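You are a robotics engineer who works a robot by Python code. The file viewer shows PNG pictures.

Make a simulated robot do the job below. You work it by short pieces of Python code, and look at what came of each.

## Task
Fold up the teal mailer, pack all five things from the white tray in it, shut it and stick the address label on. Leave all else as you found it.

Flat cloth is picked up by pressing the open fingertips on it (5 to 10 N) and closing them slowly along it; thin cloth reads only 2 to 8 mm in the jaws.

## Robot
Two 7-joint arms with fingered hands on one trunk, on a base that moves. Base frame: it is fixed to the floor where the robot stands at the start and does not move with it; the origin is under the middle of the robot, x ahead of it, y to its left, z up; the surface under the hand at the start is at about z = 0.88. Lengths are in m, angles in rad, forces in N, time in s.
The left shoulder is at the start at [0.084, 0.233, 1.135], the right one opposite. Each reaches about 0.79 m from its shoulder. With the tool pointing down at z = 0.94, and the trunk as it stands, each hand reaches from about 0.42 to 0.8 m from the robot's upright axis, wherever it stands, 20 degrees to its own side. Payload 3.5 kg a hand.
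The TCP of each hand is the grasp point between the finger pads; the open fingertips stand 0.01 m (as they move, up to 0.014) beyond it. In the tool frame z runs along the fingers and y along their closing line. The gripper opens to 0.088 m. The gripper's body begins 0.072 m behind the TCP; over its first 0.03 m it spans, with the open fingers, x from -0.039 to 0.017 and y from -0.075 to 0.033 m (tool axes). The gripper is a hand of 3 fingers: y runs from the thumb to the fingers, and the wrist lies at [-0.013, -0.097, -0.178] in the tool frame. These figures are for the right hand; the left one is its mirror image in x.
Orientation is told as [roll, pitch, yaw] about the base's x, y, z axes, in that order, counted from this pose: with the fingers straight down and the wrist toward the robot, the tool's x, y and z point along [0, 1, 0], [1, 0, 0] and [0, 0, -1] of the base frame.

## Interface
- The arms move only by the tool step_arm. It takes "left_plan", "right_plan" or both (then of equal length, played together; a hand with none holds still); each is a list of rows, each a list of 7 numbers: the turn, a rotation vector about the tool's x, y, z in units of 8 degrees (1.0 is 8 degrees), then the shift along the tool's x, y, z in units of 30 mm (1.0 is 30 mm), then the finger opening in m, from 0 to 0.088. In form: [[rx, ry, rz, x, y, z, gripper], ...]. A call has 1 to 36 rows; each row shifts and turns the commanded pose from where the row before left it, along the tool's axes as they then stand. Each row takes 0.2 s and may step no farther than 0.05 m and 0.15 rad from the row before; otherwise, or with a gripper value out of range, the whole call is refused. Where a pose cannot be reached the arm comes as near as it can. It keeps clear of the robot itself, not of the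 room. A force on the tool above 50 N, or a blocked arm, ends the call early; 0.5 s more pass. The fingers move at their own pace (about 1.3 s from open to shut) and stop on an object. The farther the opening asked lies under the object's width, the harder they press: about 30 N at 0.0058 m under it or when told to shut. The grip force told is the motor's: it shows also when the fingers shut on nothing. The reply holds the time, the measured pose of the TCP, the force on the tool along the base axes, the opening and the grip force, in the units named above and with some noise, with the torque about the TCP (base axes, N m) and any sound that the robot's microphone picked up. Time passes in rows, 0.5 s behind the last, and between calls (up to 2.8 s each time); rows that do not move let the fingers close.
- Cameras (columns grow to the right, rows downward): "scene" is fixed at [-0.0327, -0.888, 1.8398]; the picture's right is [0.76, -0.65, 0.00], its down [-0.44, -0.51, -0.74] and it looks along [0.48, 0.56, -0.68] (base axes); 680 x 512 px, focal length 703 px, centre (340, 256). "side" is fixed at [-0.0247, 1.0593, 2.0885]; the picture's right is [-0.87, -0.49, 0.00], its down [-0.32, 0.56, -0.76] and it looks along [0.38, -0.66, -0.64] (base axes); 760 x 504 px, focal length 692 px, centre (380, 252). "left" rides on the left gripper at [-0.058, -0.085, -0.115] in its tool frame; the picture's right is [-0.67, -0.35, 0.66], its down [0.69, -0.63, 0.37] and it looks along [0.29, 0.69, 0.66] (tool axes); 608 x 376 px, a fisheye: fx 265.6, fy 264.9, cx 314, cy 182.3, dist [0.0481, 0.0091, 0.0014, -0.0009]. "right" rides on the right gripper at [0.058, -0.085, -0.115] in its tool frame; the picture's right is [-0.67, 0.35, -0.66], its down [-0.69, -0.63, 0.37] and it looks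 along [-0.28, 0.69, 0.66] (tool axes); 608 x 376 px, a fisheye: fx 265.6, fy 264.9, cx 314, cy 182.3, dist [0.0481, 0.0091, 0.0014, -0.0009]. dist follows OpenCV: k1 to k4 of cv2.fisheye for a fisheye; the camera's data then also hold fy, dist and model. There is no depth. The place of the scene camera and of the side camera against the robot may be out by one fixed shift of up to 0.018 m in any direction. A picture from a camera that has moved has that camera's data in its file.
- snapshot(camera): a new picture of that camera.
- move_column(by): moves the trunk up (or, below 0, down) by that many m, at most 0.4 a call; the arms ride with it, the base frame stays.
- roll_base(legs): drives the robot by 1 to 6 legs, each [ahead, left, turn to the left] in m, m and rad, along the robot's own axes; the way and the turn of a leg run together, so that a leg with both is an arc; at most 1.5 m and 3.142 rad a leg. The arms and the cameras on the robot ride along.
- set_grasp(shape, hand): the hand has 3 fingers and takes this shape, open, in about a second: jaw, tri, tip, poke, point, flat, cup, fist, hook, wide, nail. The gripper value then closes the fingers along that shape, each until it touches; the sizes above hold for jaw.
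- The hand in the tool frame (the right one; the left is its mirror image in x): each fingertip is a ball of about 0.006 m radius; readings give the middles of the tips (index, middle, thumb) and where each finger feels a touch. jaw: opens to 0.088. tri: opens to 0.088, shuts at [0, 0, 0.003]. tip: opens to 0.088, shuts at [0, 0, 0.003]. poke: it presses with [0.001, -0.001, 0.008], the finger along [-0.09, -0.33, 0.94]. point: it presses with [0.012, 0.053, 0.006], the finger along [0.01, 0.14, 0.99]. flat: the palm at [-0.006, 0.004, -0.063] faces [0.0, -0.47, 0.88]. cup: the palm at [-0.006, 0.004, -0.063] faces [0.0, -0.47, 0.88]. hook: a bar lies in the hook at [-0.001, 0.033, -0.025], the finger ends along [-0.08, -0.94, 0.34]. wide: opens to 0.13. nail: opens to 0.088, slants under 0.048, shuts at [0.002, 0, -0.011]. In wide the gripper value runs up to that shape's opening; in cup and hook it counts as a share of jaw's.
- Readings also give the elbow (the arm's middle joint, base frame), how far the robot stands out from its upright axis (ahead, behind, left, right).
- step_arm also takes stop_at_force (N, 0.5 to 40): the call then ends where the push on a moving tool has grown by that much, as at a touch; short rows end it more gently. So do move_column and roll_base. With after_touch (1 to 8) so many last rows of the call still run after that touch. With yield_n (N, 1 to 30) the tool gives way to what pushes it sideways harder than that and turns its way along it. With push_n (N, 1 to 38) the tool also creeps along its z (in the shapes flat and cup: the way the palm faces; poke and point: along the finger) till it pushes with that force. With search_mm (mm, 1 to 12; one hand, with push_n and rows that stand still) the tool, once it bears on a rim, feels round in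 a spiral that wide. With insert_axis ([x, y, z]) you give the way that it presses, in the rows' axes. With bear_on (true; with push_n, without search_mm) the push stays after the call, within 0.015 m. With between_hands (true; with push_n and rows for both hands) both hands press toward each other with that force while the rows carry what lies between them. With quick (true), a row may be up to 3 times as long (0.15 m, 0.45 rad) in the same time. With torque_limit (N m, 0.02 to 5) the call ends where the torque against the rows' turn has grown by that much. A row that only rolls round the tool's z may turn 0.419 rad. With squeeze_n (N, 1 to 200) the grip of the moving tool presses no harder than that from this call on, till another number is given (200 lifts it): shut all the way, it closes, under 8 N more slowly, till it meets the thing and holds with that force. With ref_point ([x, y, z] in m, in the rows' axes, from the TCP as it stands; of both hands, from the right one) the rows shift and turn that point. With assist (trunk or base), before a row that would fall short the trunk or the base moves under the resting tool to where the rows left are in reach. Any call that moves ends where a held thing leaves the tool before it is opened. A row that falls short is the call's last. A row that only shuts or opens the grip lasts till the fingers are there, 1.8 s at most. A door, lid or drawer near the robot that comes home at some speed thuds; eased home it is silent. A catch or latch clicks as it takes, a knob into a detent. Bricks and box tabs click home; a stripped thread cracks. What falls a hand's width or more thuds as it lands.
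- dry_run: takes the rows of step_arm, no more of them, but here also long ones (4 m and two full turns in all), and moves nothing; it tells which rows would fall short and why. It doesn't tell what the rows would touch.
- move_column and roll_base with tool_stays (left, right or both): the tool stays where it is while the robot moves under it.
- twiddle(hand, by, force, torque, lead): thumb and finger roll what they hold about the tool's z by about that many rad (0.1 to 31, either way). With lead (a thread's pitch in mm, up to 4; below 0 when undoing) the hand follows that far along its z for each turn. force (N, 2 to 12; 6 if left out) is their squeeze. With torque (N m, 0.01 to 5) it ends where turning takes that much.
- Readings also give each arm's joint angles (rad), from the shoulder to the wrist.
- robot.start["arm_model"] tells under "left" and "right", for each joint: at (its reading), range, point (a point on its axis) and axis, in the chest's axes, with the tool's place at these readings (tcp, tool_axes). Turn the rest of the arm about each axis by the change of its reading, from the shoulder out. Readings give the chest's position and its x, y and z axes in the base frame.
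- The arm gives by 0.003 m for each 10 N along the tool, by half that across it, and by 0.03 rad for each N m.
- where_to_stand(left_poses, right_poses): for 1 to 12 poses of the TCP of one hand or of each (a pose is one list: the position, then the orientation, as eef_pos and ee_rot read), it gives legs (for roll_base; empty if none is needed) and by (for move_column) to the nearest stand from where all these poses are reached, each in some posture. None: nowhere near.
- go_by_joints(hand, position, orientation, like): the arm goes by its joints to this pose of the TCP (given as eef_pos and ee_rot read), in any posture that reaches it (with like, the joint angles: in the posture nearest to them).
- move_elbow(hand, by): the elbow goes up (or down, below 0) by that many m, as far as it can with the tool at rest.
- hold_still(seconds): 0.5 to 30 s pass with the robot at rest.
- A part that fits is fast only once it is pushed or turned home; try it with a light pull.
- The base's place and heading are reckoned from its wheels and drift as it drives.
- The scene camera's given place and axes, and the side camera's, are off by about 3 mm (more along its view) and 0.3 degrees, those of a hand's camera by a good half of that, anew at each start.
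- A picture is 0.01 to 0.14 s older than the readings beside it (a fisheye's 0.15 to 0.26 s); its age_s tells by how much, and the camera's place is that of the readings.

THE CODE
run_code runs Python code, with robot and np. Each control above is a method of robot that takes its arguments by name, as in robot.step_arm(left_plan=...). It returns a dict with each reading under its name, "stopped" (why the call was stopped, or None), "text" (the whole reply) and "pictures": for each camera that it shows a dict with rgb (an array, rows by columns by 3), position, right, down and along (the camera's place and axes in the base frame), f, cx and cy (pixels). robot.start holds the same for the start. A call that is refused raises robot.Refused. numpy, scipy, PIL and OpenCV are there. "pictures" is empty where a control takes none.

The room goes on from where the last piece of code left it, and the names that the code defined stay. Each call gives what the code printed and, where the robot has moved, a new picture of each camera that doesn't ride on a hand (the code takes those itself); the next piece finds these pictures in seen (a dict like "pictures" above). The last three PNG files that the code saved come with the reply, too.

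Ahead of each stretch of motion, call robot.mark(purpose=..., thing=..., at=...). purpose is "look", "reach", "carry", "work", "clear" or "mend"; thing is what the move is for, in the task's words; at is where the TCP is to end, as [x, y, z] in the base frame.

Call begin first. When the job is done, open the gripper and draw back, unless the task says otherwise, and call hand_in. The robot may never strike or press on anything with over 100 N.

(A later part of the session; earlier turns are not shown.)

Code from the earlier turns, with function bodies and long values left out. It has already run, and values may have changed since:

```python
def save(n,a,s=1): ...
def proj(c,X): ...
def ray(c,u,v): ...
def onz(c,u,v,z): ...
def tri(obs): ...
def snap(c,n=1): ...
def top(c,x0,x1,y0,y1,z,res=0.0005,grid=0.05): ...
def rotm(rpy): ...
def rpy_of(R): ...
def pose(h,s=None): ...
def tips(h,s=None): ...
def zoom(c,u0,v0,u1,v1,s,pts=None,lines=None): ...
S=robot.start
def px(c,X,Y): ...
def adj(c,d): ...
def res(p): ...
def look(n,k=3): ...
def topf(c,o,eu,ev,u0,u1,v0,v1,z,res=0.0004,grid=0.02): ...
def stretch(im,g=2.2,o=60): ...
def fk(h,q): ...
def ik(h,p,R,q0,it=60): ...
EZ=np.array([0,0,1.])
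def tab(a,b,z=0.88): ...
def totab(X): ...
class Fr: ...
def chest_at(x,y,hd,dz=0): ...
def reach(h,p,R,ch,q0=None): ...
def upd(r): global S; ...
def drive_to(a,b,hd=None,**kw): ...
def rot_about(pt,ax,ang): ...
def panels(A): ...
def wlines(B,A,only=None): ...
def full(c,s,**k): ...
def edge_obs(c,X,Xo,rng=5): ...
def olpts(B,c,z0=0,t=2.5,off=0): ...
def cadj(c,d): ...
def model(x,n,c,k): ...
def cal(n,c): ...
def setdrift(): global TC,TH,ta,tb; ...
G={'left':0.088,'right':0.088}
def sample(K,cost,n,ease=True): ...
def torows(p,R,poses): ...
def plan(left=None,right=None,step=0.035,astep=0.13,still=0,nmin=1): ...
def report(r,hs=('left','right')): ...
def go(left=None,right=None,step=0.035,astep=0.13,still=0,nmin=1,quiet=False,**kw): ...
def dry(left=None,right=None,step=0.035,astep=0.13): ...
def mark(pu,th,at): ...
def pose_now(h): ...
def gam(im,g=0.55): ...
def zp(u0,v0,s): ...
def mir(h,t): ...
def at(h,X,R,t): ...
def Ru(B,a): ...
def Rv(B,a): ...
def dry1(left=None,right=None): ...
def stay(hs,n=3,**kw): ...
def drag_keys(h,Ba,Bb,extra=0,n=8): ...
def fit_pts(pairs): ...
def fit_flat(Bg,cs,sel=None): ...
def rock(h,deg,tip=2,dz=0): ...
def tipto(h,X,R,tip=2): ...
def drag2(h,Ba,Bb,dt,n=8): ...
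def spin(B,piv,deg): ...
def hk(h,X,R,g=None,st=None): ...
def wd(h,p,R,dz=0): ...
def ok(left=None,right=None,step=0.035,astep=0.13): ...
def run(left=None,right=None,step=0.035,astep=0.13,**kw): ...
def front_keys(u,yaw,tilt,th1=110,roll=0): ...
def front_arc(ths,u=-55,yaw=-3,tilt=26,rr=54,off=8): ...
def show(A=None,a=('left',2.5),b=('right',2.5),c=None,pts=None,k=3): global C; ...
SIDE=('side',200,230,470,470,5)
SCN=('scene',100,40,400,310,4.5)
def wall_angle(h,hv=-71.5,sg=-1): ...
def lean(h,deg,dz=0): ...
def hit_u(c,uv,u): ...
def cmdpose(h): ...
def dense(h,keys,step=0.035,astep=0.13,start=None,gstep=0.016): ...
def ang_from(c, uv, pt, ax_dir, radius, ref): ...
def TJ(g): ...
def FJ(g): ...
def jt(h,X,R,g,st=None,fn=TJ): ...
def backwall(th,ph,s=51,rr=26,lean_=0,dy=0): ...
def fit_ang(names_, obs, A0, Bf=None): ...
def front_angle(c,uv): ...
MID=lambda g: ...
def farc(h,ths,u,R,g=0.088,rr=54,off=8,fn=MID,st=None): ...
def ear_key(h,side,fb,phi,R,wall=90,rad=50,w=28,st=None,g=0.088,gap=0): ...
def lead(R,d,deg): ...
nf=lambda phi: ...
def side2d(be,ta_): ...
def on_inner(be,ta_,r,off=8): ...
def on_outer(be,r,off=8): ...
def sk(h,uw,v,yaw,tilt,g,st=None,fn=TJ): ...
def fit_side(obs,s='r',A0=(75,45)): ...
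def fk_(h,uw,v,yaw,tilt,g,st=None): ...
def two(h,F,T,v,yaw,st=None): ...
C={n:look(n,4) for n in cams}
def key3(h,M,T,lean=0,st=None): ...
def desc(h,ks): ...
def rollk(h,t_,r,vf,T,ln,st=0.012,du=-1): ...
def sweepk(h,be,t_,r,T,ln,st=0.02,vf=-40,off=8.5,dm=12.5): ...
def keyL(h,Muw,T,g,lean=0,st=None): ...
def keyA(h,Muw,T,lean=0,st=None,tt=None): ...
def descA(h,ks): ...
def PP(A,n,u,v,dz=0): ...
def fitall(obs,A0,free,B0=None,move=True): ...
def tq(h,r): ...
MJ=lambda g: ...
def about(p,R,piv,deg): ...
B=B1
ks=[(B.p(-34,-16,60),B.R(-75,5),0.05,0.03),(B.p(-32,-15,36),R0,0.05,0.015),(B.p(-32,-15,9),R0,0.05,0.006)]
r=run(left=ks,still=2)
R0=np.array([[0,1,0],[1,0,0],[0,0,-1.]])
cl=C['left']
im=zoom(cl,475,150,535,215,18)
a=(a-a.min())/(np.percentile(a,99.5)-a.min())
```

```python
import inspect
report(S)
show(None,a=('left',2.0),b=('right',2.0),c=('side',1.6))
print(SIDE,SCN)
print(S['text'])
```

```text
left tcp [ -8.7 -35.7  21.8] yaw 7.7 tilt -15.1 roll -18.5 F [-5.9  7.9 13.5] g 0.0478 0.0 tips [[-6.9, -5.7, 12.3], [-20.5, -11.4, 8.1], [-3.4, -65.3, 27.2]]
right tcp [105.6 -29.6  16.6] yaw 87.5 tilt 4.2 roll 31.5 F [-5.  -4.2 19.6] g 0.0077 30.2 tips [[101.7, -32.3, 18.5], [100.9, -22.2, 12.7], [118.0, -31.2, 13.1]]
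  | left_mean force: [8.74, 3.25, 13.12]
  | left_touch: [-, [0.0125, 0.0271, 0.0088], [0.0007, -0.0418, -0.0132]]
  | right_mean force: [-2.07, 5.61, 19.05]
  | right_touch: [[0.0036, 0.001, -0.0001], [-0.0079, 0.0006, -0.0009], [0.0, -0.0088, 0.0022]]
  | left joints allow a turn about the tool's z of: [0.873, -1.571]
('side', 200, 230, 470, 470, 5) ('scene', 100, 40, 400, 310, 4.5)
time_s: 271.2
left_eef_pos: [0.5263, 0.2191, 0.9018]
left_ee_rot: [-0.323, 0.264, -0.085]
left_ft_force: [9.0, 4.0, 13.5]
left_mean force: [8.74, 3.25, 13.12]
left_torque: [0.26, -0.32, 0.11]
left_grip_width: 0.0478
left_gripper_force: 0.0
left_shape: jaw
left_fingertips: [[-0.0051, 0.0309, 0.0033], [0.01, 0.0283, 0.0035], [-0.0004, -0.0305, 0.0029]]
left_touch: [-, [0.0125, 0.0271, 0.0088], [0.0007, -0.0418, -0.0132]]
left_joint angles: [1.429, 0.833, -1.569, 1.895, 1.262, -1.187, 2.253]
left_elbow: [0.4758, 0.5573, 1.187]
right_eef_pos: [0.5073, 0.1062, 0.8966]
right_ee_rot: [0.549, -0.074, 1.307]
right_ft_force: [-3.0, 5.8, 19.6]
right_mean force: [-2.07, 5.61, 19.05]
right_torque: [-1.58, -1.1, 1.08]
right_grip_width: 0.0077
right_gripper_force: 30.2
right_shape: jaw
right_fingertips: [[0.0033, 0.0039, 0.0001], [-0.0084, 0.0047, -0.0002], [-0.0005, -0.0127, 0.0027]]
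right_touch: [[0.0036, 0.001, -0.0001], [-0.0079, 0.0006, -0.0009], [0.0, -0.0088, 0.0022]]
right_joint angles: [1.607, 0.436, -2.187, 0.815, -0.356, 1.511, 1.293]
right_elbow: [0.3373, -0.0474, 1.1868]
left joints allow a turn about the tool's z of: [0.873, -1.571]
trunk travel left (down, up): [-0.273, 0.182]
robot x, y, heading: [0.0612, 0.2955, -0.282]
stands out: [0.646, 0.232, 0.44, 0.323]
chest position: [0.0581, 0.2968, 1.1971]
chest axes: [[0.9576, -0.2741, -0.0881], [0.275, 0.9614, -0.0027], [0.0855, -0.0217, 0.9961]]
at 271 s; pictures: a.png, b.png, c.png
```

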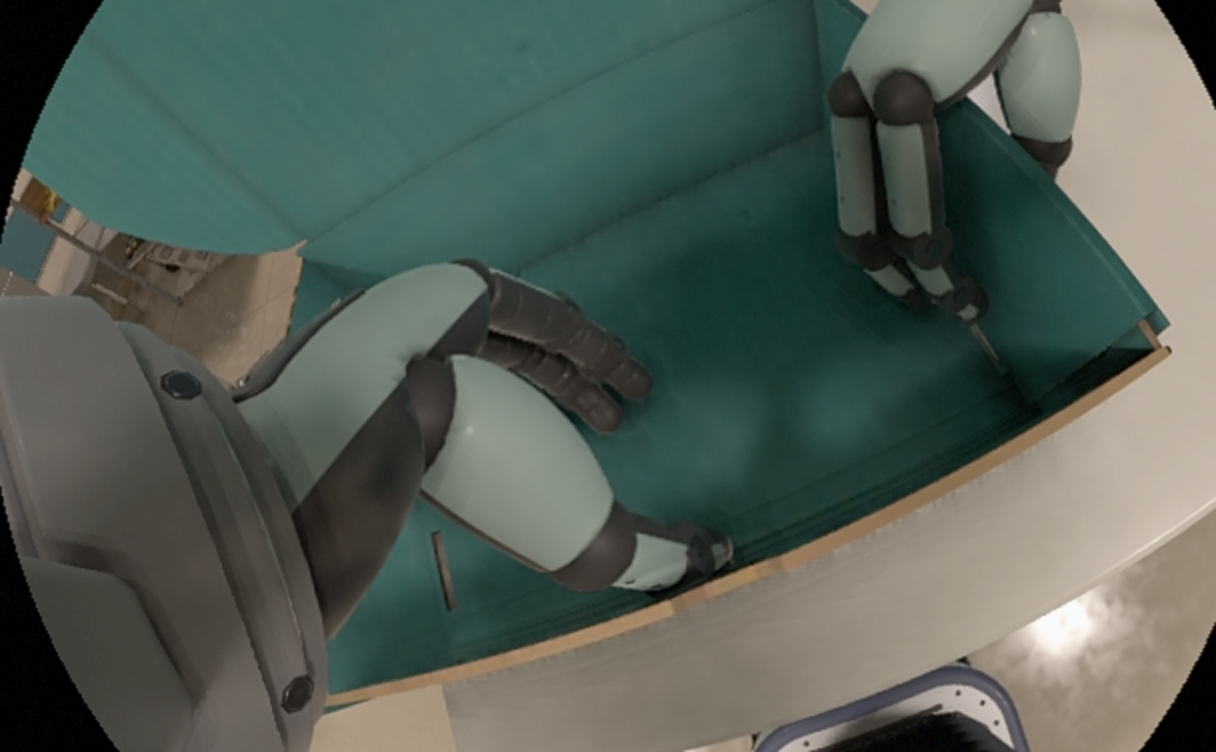

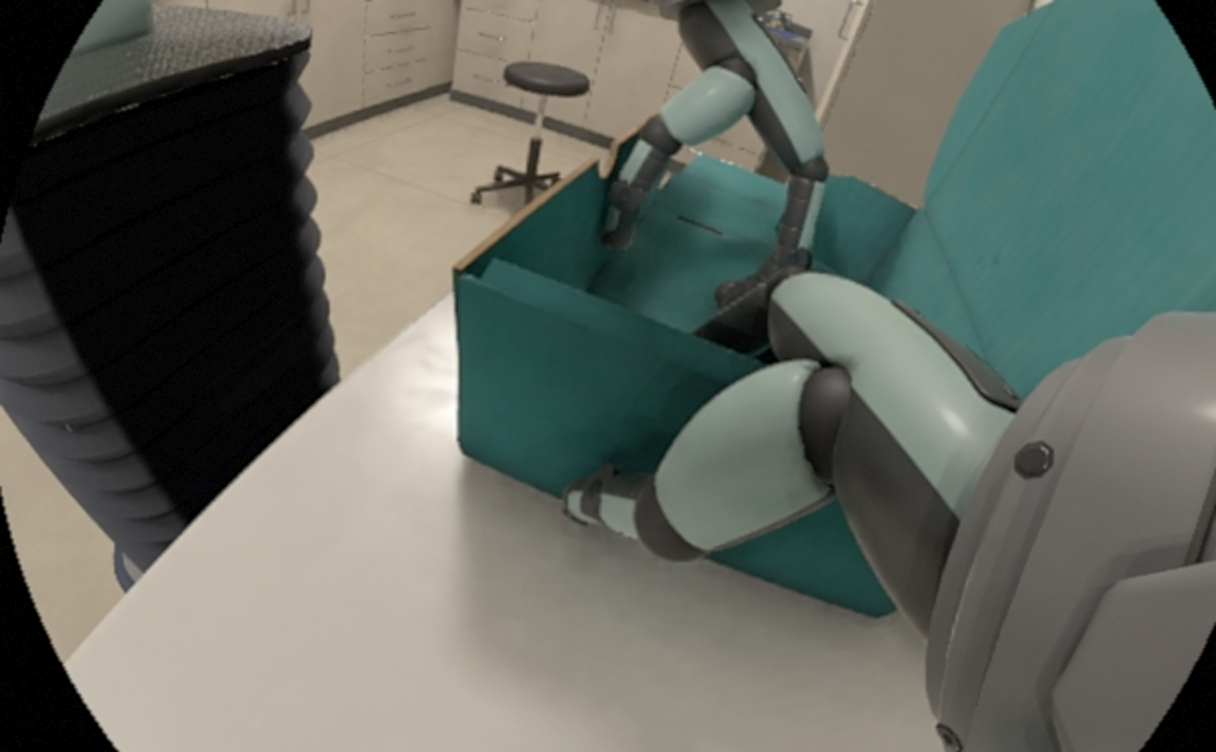

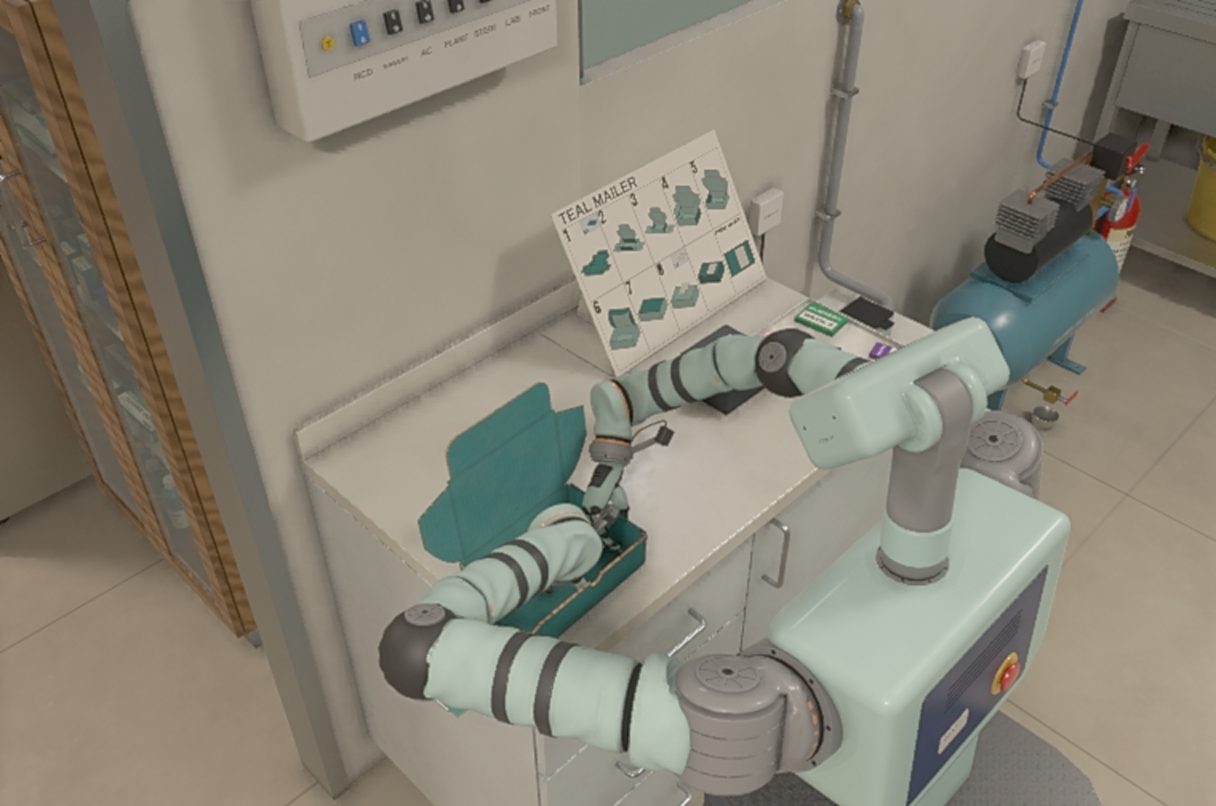

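```python
C={n:look(n,8) for n in ['left','right']}
save('a.png',gam(zoom(C['left'],440,110,600,230,8),0.55))
save('b.png',gam(zoom(C['right'],210,100,330,200,10),0.6))
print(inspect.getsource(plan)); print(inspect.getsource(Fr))
```

```text
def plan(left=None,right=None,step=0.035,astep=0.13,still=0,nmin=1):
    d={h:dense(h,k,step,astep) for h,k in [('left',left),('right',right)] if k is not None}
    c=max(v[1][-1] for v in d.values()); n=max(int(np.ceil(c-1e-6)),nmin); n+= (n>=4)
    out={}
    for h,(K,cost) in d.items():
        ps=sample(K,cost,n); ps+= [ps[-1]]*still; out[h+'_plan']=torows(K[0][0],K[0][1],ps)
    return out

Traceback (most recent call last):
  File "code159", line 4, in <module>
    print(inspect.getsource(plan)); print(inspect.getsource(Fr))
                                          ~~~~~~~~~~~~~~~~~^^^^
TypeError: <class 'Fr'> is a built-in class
at 271 s; pictures: a.png, b.png
```

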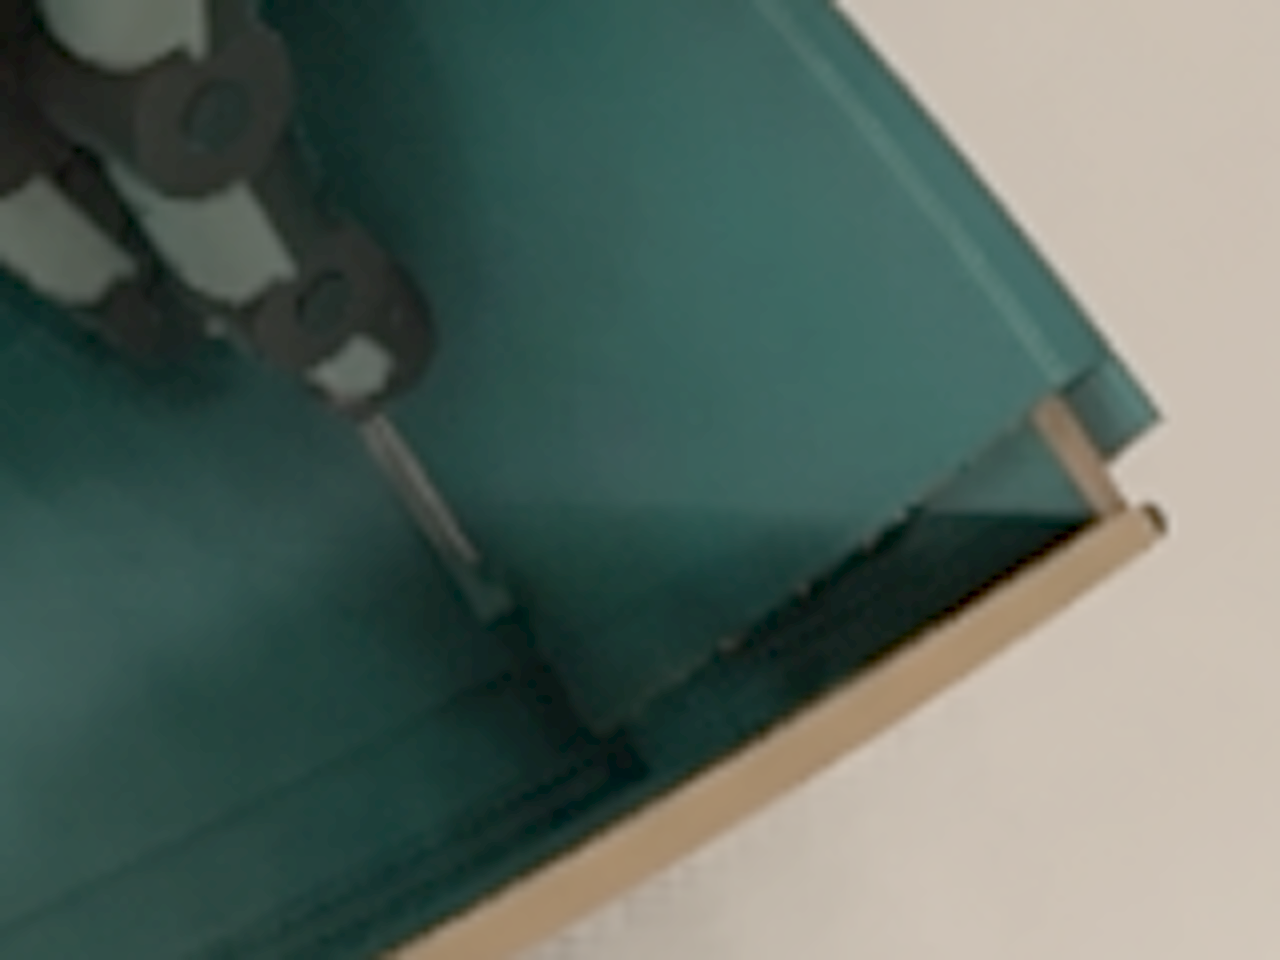

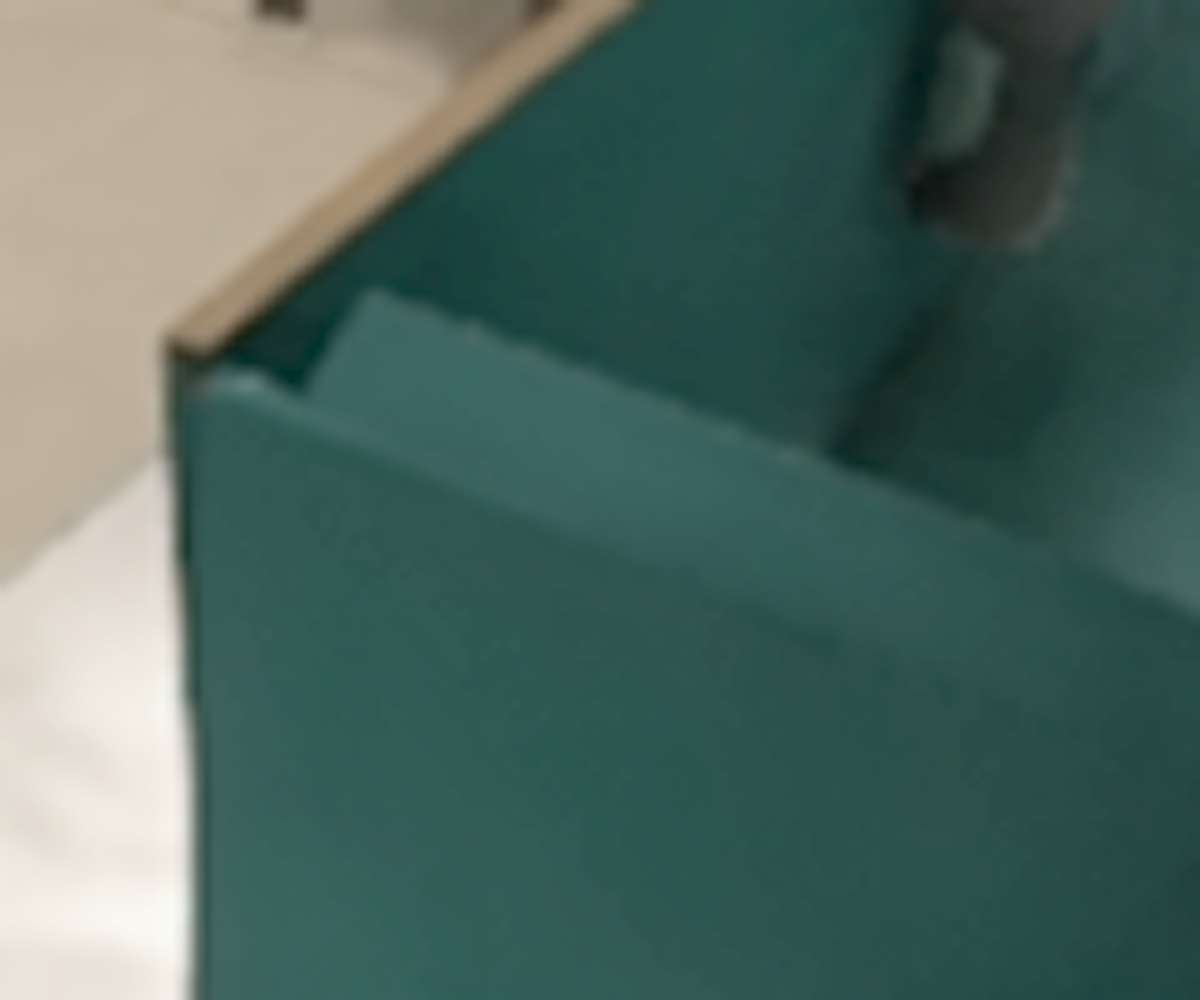

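```python
pr,Rr_=pose('right'); piv=B.p(109,-29,14.5)
Rn=B.R(88,3,19); pn=piv+Rn@(Rr_.T@(pr-piv))-0.001*EZ
pl_,Rl_=pose('left')
kl=[(pl_+0.004*EZ+0.004*B.v,Rl_,0.05),(B.p(-12,-15,45),B.R(0,-10,-12),0.05),(B.p(-35,-22,105),B.R(-45,10,-3),0.05),(B.p(-45,-35,125),B.R(-90,26,0),0.05)]
print(B.inv(pn), ok(kl,[(pn,Rn,0.0)],0.035,0.13))
mark('mend','teal mailer: right side wall',pn)
r=go(right=[(pn,Rn,0.0)],astep=0.06,still=2); print(tq('right',r))
```

```text
[105.5174 -30.0448  15.3135] True
right tcp [107.8 -30.4  14.1] yaw 85.8 tilt 4.6 roll 21.8 F [2.8 2.9 4.1] g 0.008 30.2 tips [[101.9, -35.2, 16.0], [100.8, -22.9, 11.3], [116.7, -31.5, 11.2]]
  | left_mean force: [4.9, 4.92, 15.62]
  | left_touch: [-, [0.0123, 0.0279, 0.0096], [0.0024, -0.0433, -0.0136]]
  | right_mean force: [1.86, -2.99, 3.91]
  | right_touch: [[0.0049, 0.0031, 0.0011], [-0.0084, 0.0041, -0.0002], [0.0001, -0.0068, 0.0022]]
  | right joints allow a turn about the tool's z of: [1.047, -0.524]
(array([2.5, 2.5, 3.9]), array([-0.03, -0.11, -0.02]))
at 273 s; pictures: scene, side
```

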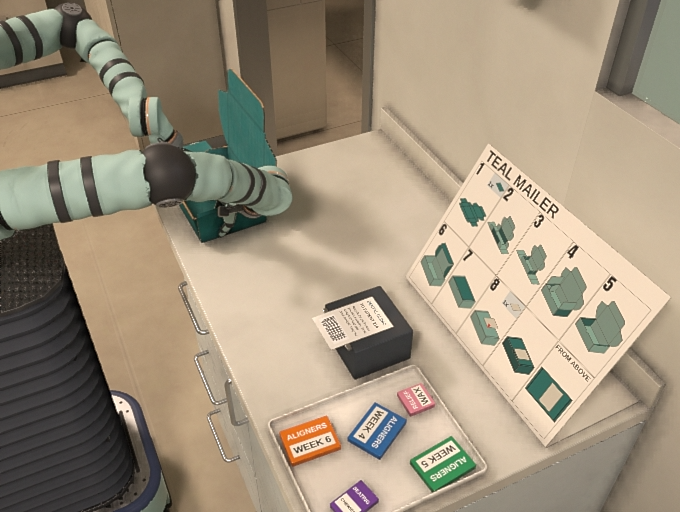

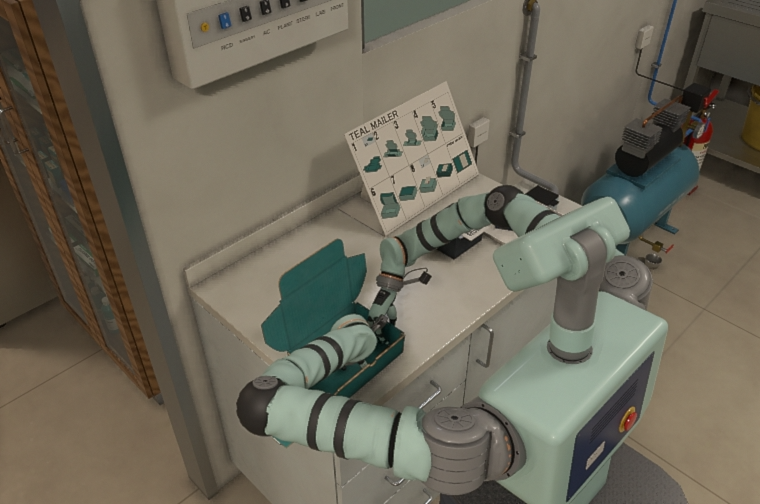

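```python
C={n:look(n,8) for n in ['left','right']}
save('a.png',gam(zoom(C['left'],440,110,600,230,8),0.55))
save('b.png',gam(zoom(C['right'],190,80,350,200,8),0.6))
for yaw in (-70,-90,-100):
    R=B.R(yaw,25,0); X=B.p(102,-45,70); p=X-R@np.array([0,0.07,-0.018])
    print(yaw,B.inv(p).round(0),'wrist',B.inv(p+R@mir('left',[-0.013,-0.097,-0.178])).round(0),'cam',B.inv(p+R@np.array([-0.058,-0.085,-0.115])).round(0),wd('left',p,R), ok(kl[:3]+[(p+0.04*EZ,R,0.05),(p,R,0.05)],None,0.035,0.13))
print(B.inv(np.array(S['left_elbow'])),B.inv(np.array(S['right_elbow'])))
```

```text
-70 [ 50. -64.  24.] wrist [-108. -108.  144.] cam [ -49. -162.   92.] 0.3925862011930708 True
-90 [ 46. -45.  24.] wrist [-117.  -32.  144.] cam [ -79. -103.   92.] 0.4557919996937874 True
-100 [ 47. -35.  24.] wrist [-111.    6.  144.] cam [-87. -71.  92.] 0.490676866725203 True
[-329.4359 -158.8029  309.4   ] [ 328.9997 -170.0792  340.5   ]
at 273 s; pictures: scene, side, a.png, b.png
```

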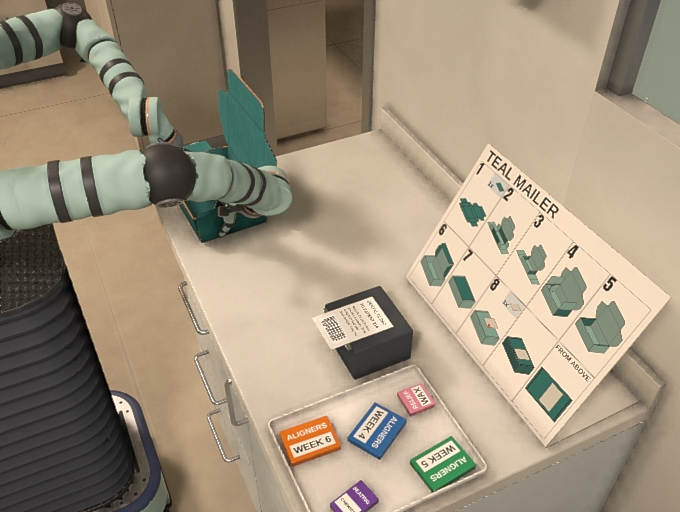

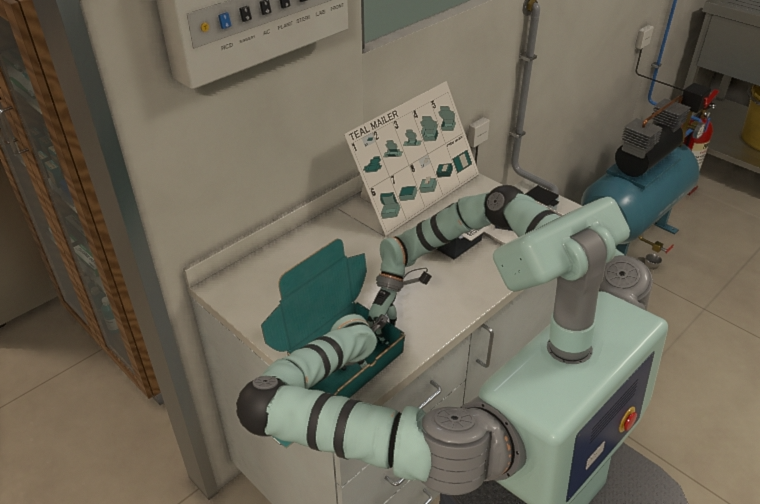

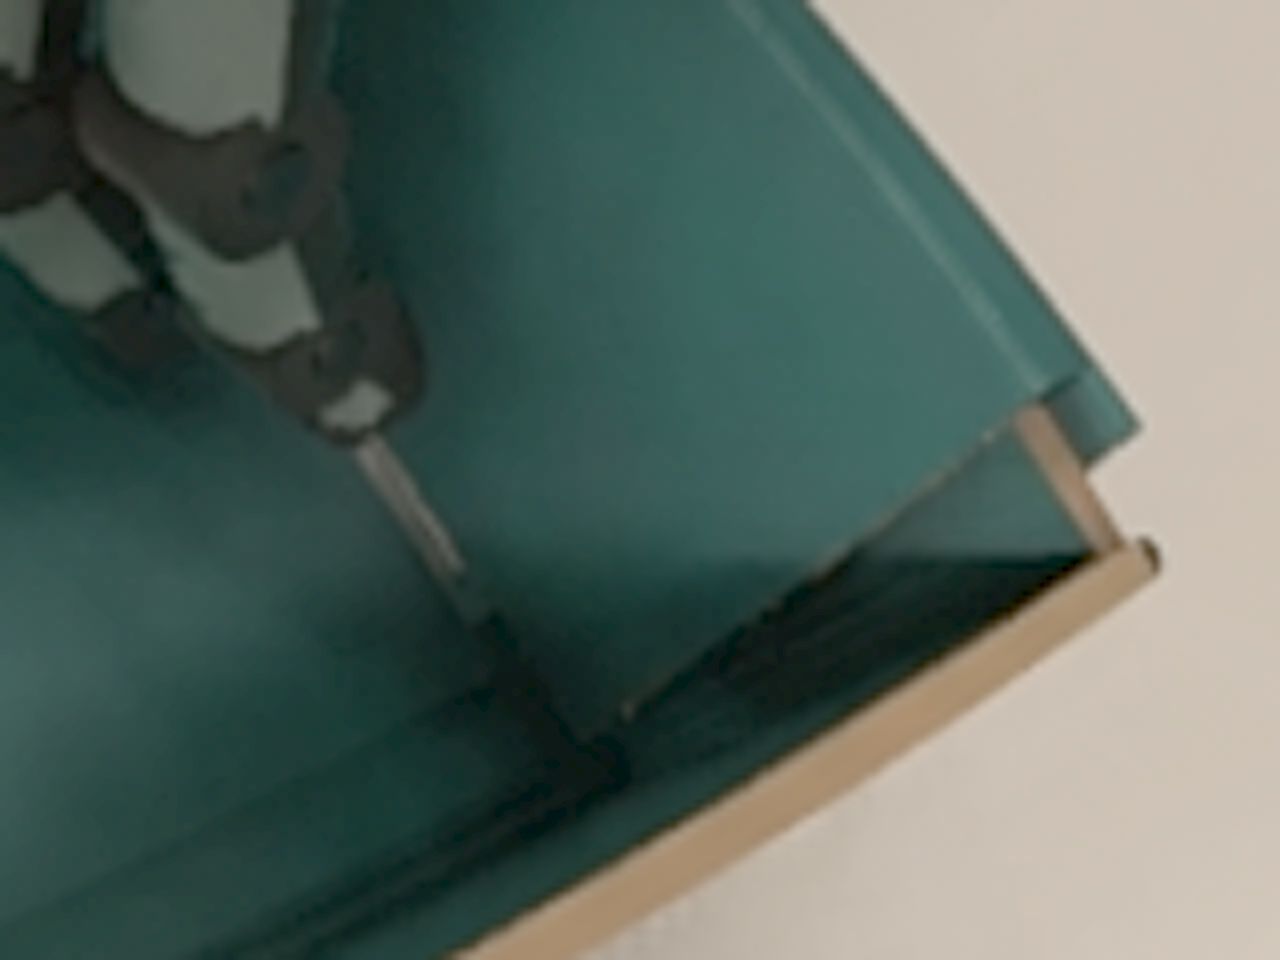

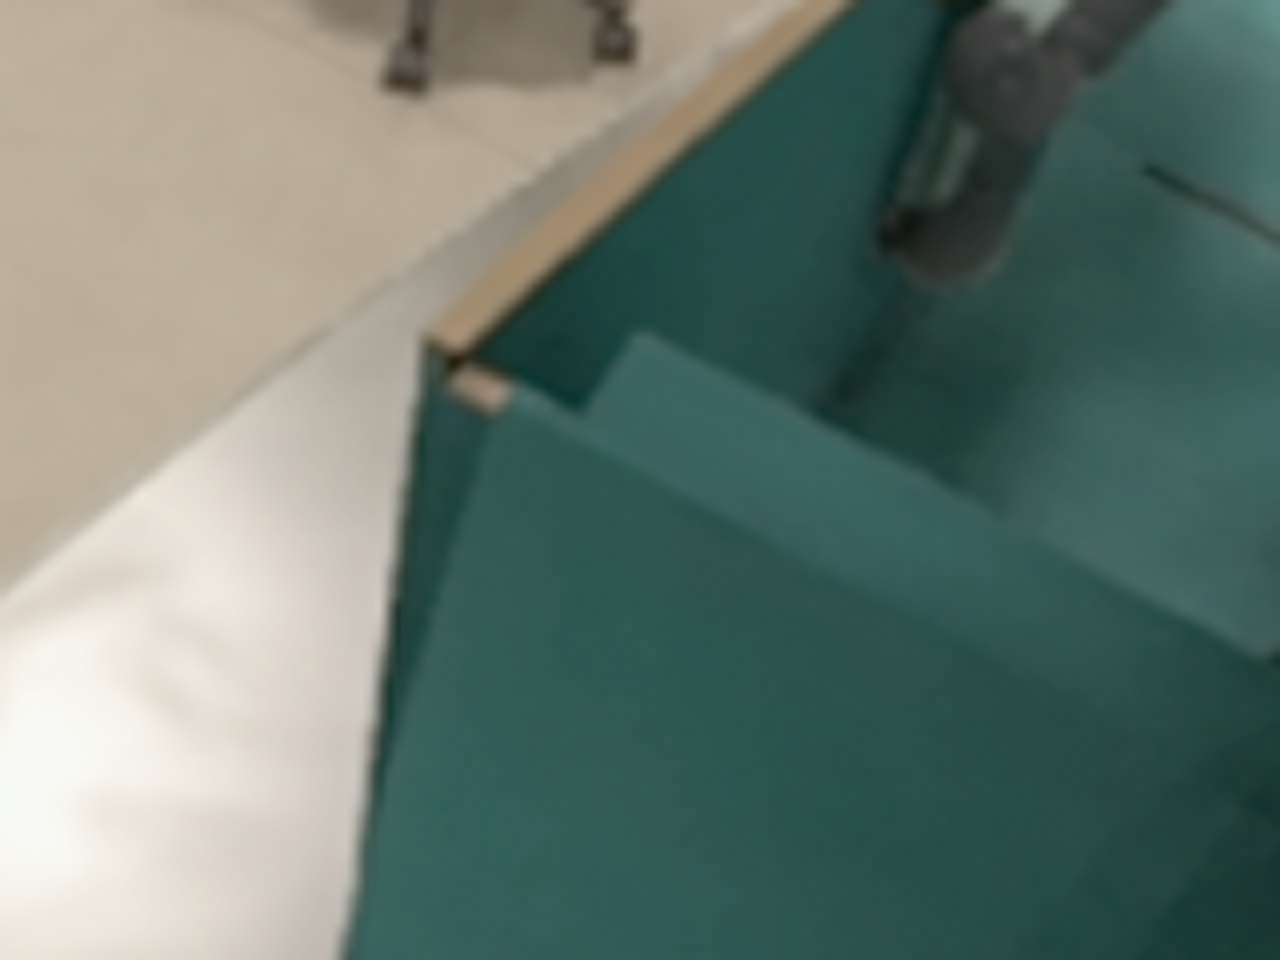

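```python
pl_,Rl_=pose('left')
kl=[(pl_+0.004*EZ+0.004*B.v,Rl_,0.05),(B.p(-12,-18,45),B.R(-5,-8,-12),0.05),(B.p(-12,-25,72),B.R(-45,10,-5),0.05),(B.p(0,-42,85),B.R(-90,25,0),0.05)]
mark('reach','teal mailer: top of the right side wall',kl[-1][0])
r=run(left=kl,astep=0.14)
r=upd(robot.set_grasp(shape='flat',hand='left')); G['left']=0.088; report(r)
print(S['left_fingertips'],S['left_grip_width'])
show(None,a=('left',2.0),b=('right',2.0),c=SIDE)
```

```text
left tcp [ -1.4 -44.   83.7] yaw -89.9 tilt 25.5 roll -1.1 F [-0.3 -0.5  0.1] g 0.0492 0.2 tips [[27.9, -49.1, 94.1], [28.5, -34.5, 94.4], [-29.1, -43.4, 68.5]]
  | right_touch: [[0.0052, 0.0026, 0.0017], [-0.0095, 0.0033, 0.0006], [0.0003, -0.0061, 0.0018]]
  | left joints allow a turn about the tool's z of: [4.014, -0.349]
left tcp [ -1.2 -43.9  83.7] yaw -89.6 tilt 25.5 roll -1.3 F [-0.3  0.4  0.3] g 0.0808 0.1 tips [[62.8, -52.1, 135.0], [69.5, -34.5, 128.3], [21.5, -83.1, 136.3]]
right tcp [107.5 -30.8  14.1] yaw 85.9 tilt 4.8 roll 21.9 F [ 1.1 -0.2  5.6] g 0.0081 30.1 tips [[100.7, -33.7, 15.1], [100.8, -22.2, 11.3], [116.4, -31.9, 11.2]]
  | right_touch: [[0.0036, 0.0037, 0.0012], [-0.0094, 0.0028, 0.0001], [0.0001, -0.0058, 0.0015]]
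[[-0.009, 0.0798, -0.0186], [0.0087, 0.083, -0.01], [-0.0402, 0.0429, -0.0369]] 0.0808
at 277 s; pictures: scene, side, a.png, b.png, c.png
```

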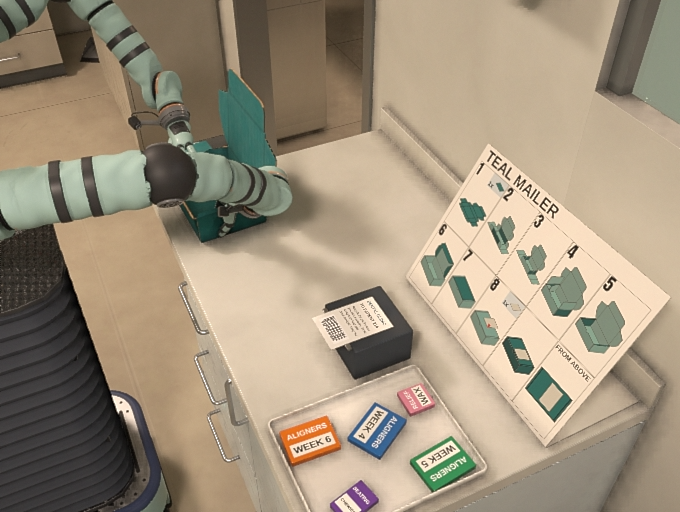

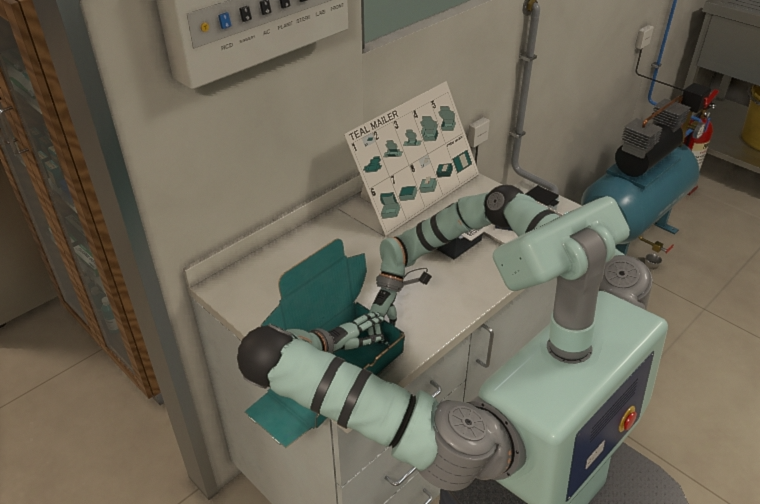

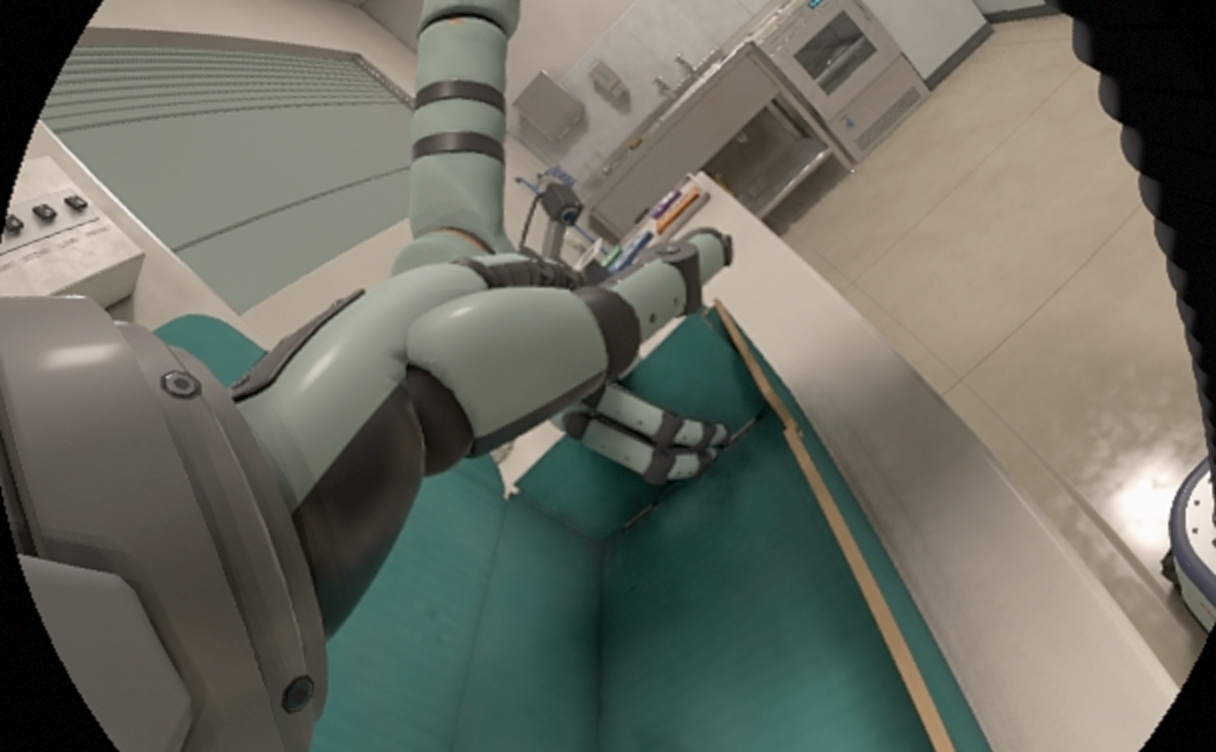

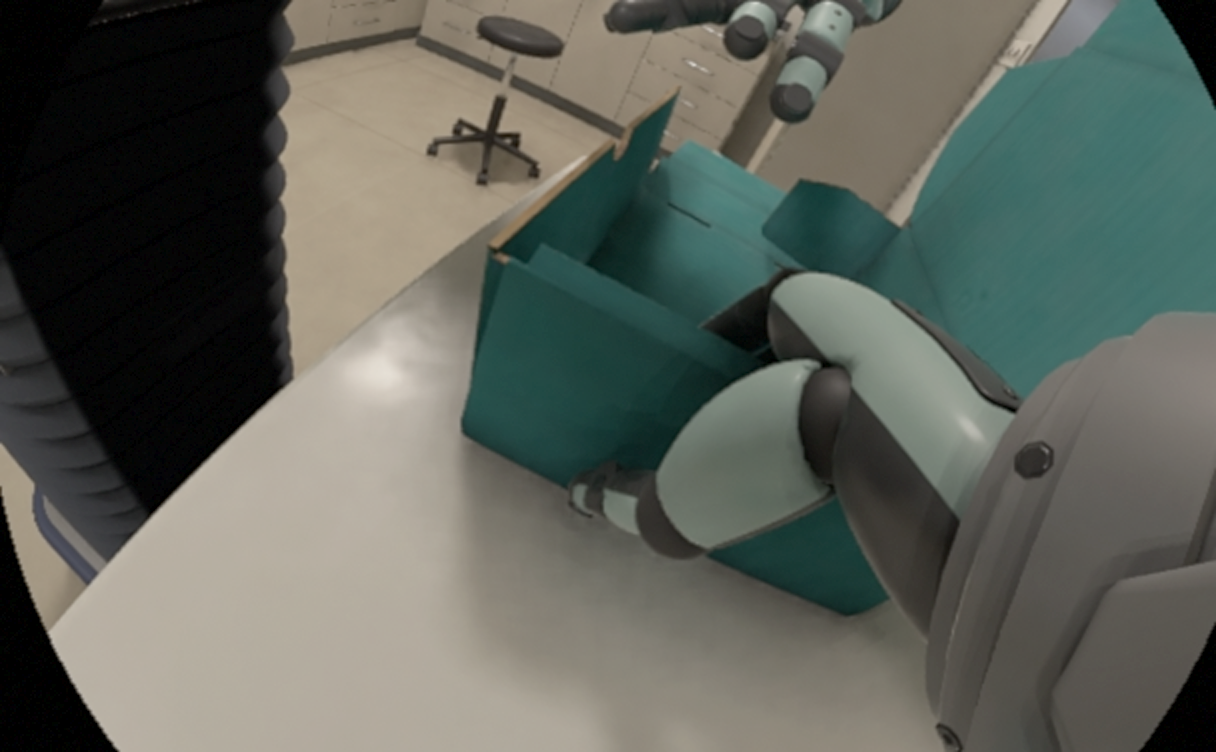

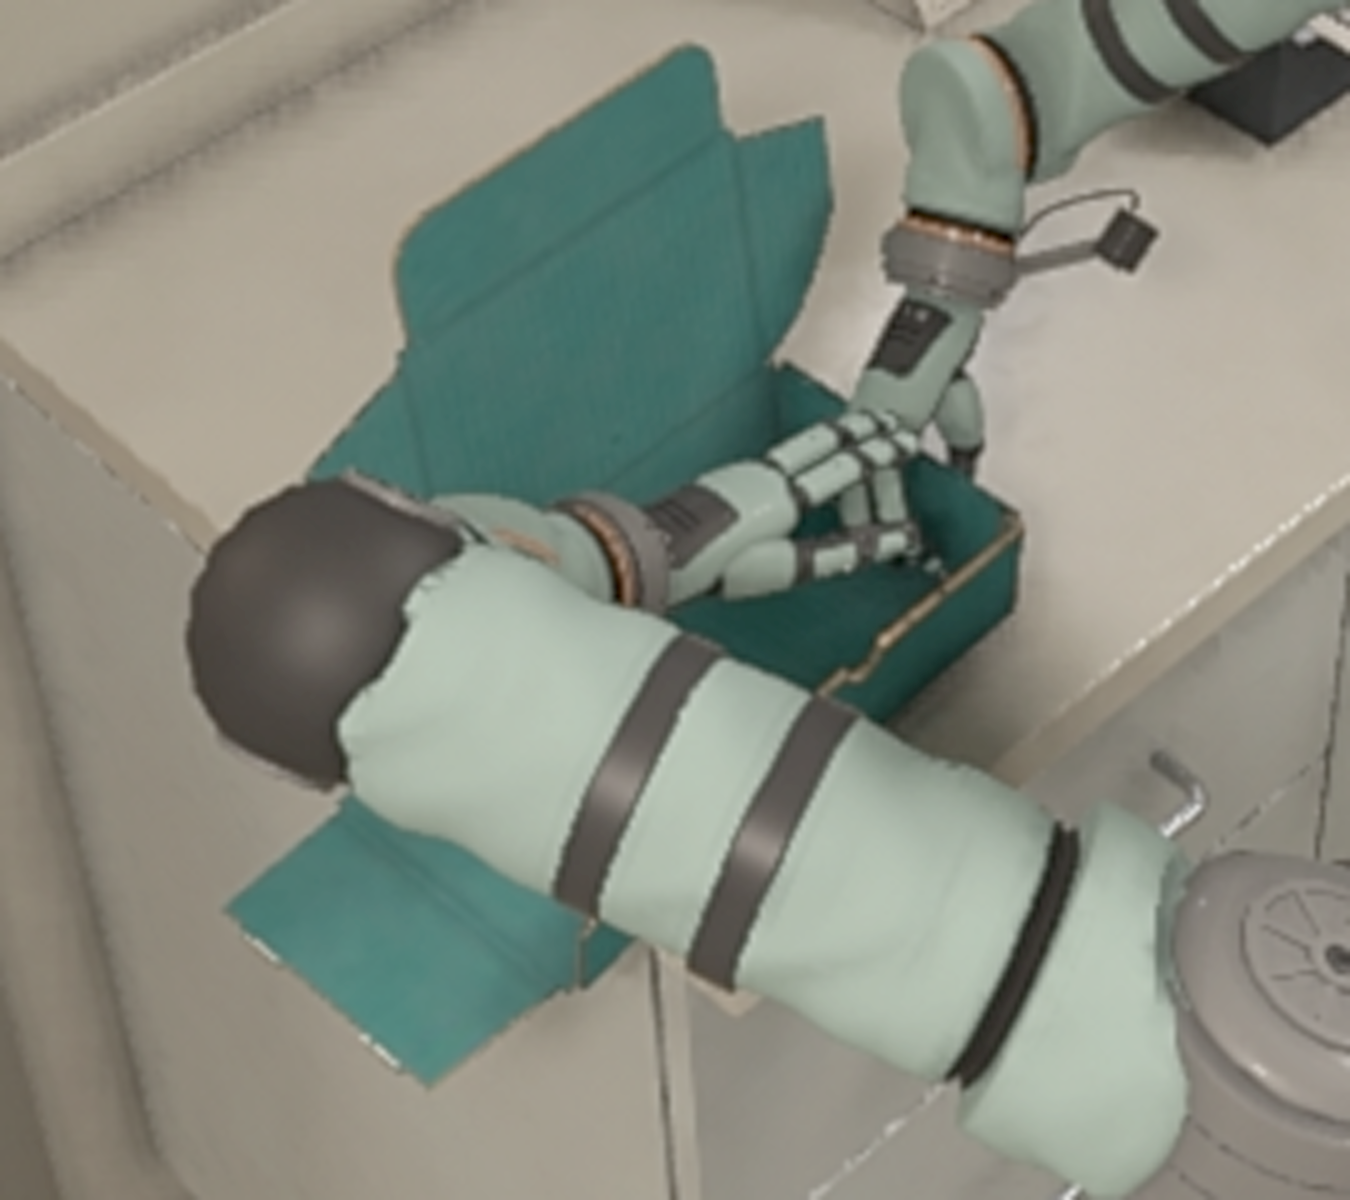

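```python
r=upd(robot.set_grasp(shape='jaw',hand='left')); G['left']=0.088
cT=np.array([0,-0.021,-0.005])
Rp=B.R(-88,52,0)
def presskey(X,R=Rp,g=0.0,st=None):
    k=(X-R@cT,R,g); return k if st is None else k+(st,)
k1=presskey(B.p(60,-47,100),B.R(-89,42,0),0.02); k2=presskey(B.p(102,-47,88))
print(B.inv(k2[0]), B.inv(k2[0]+Rp@mir('left',[-0.013,-0.097,-0.178])))
mark('reach','teal mailer: top of the right side wall',k2[0])
r=run(left=[k1,k2],step=0.018,still=2,stop_at_force=6)
show(None,a=('left',2.0),b=('right',2.0),c=SIDE)
```

```text
[118.8587 -46.4113 101.4699] [-81.4583 -40.3986 134.6206]
left tcp [117.6 -42.7 100.7] yaw -88.1 tilt 52.1 roll 0.3 F [-0.6  0.1 -0.3] g 0.0 30.0 tips [[118.6, -47.5, 98.4], [119.3, -32.7, 99.5], [119.5, -40.4, 103.1]]
  | left_mean force: [-0.12, -0.02, 0.2]
  | right_mean force: [-1.23, 0.71, 5.46]
  | right_touch: [[0.0028, 0.0037, 0.0002], [-0.0085, 0.0034, -0.0008], [-0.0014, -0.007, 0.0023]]
  | left joints allow a turn about the tool's z of: [3.491, -0.524]
at 286 s; pictures: scene, side, a.png, b.png, c.png
```

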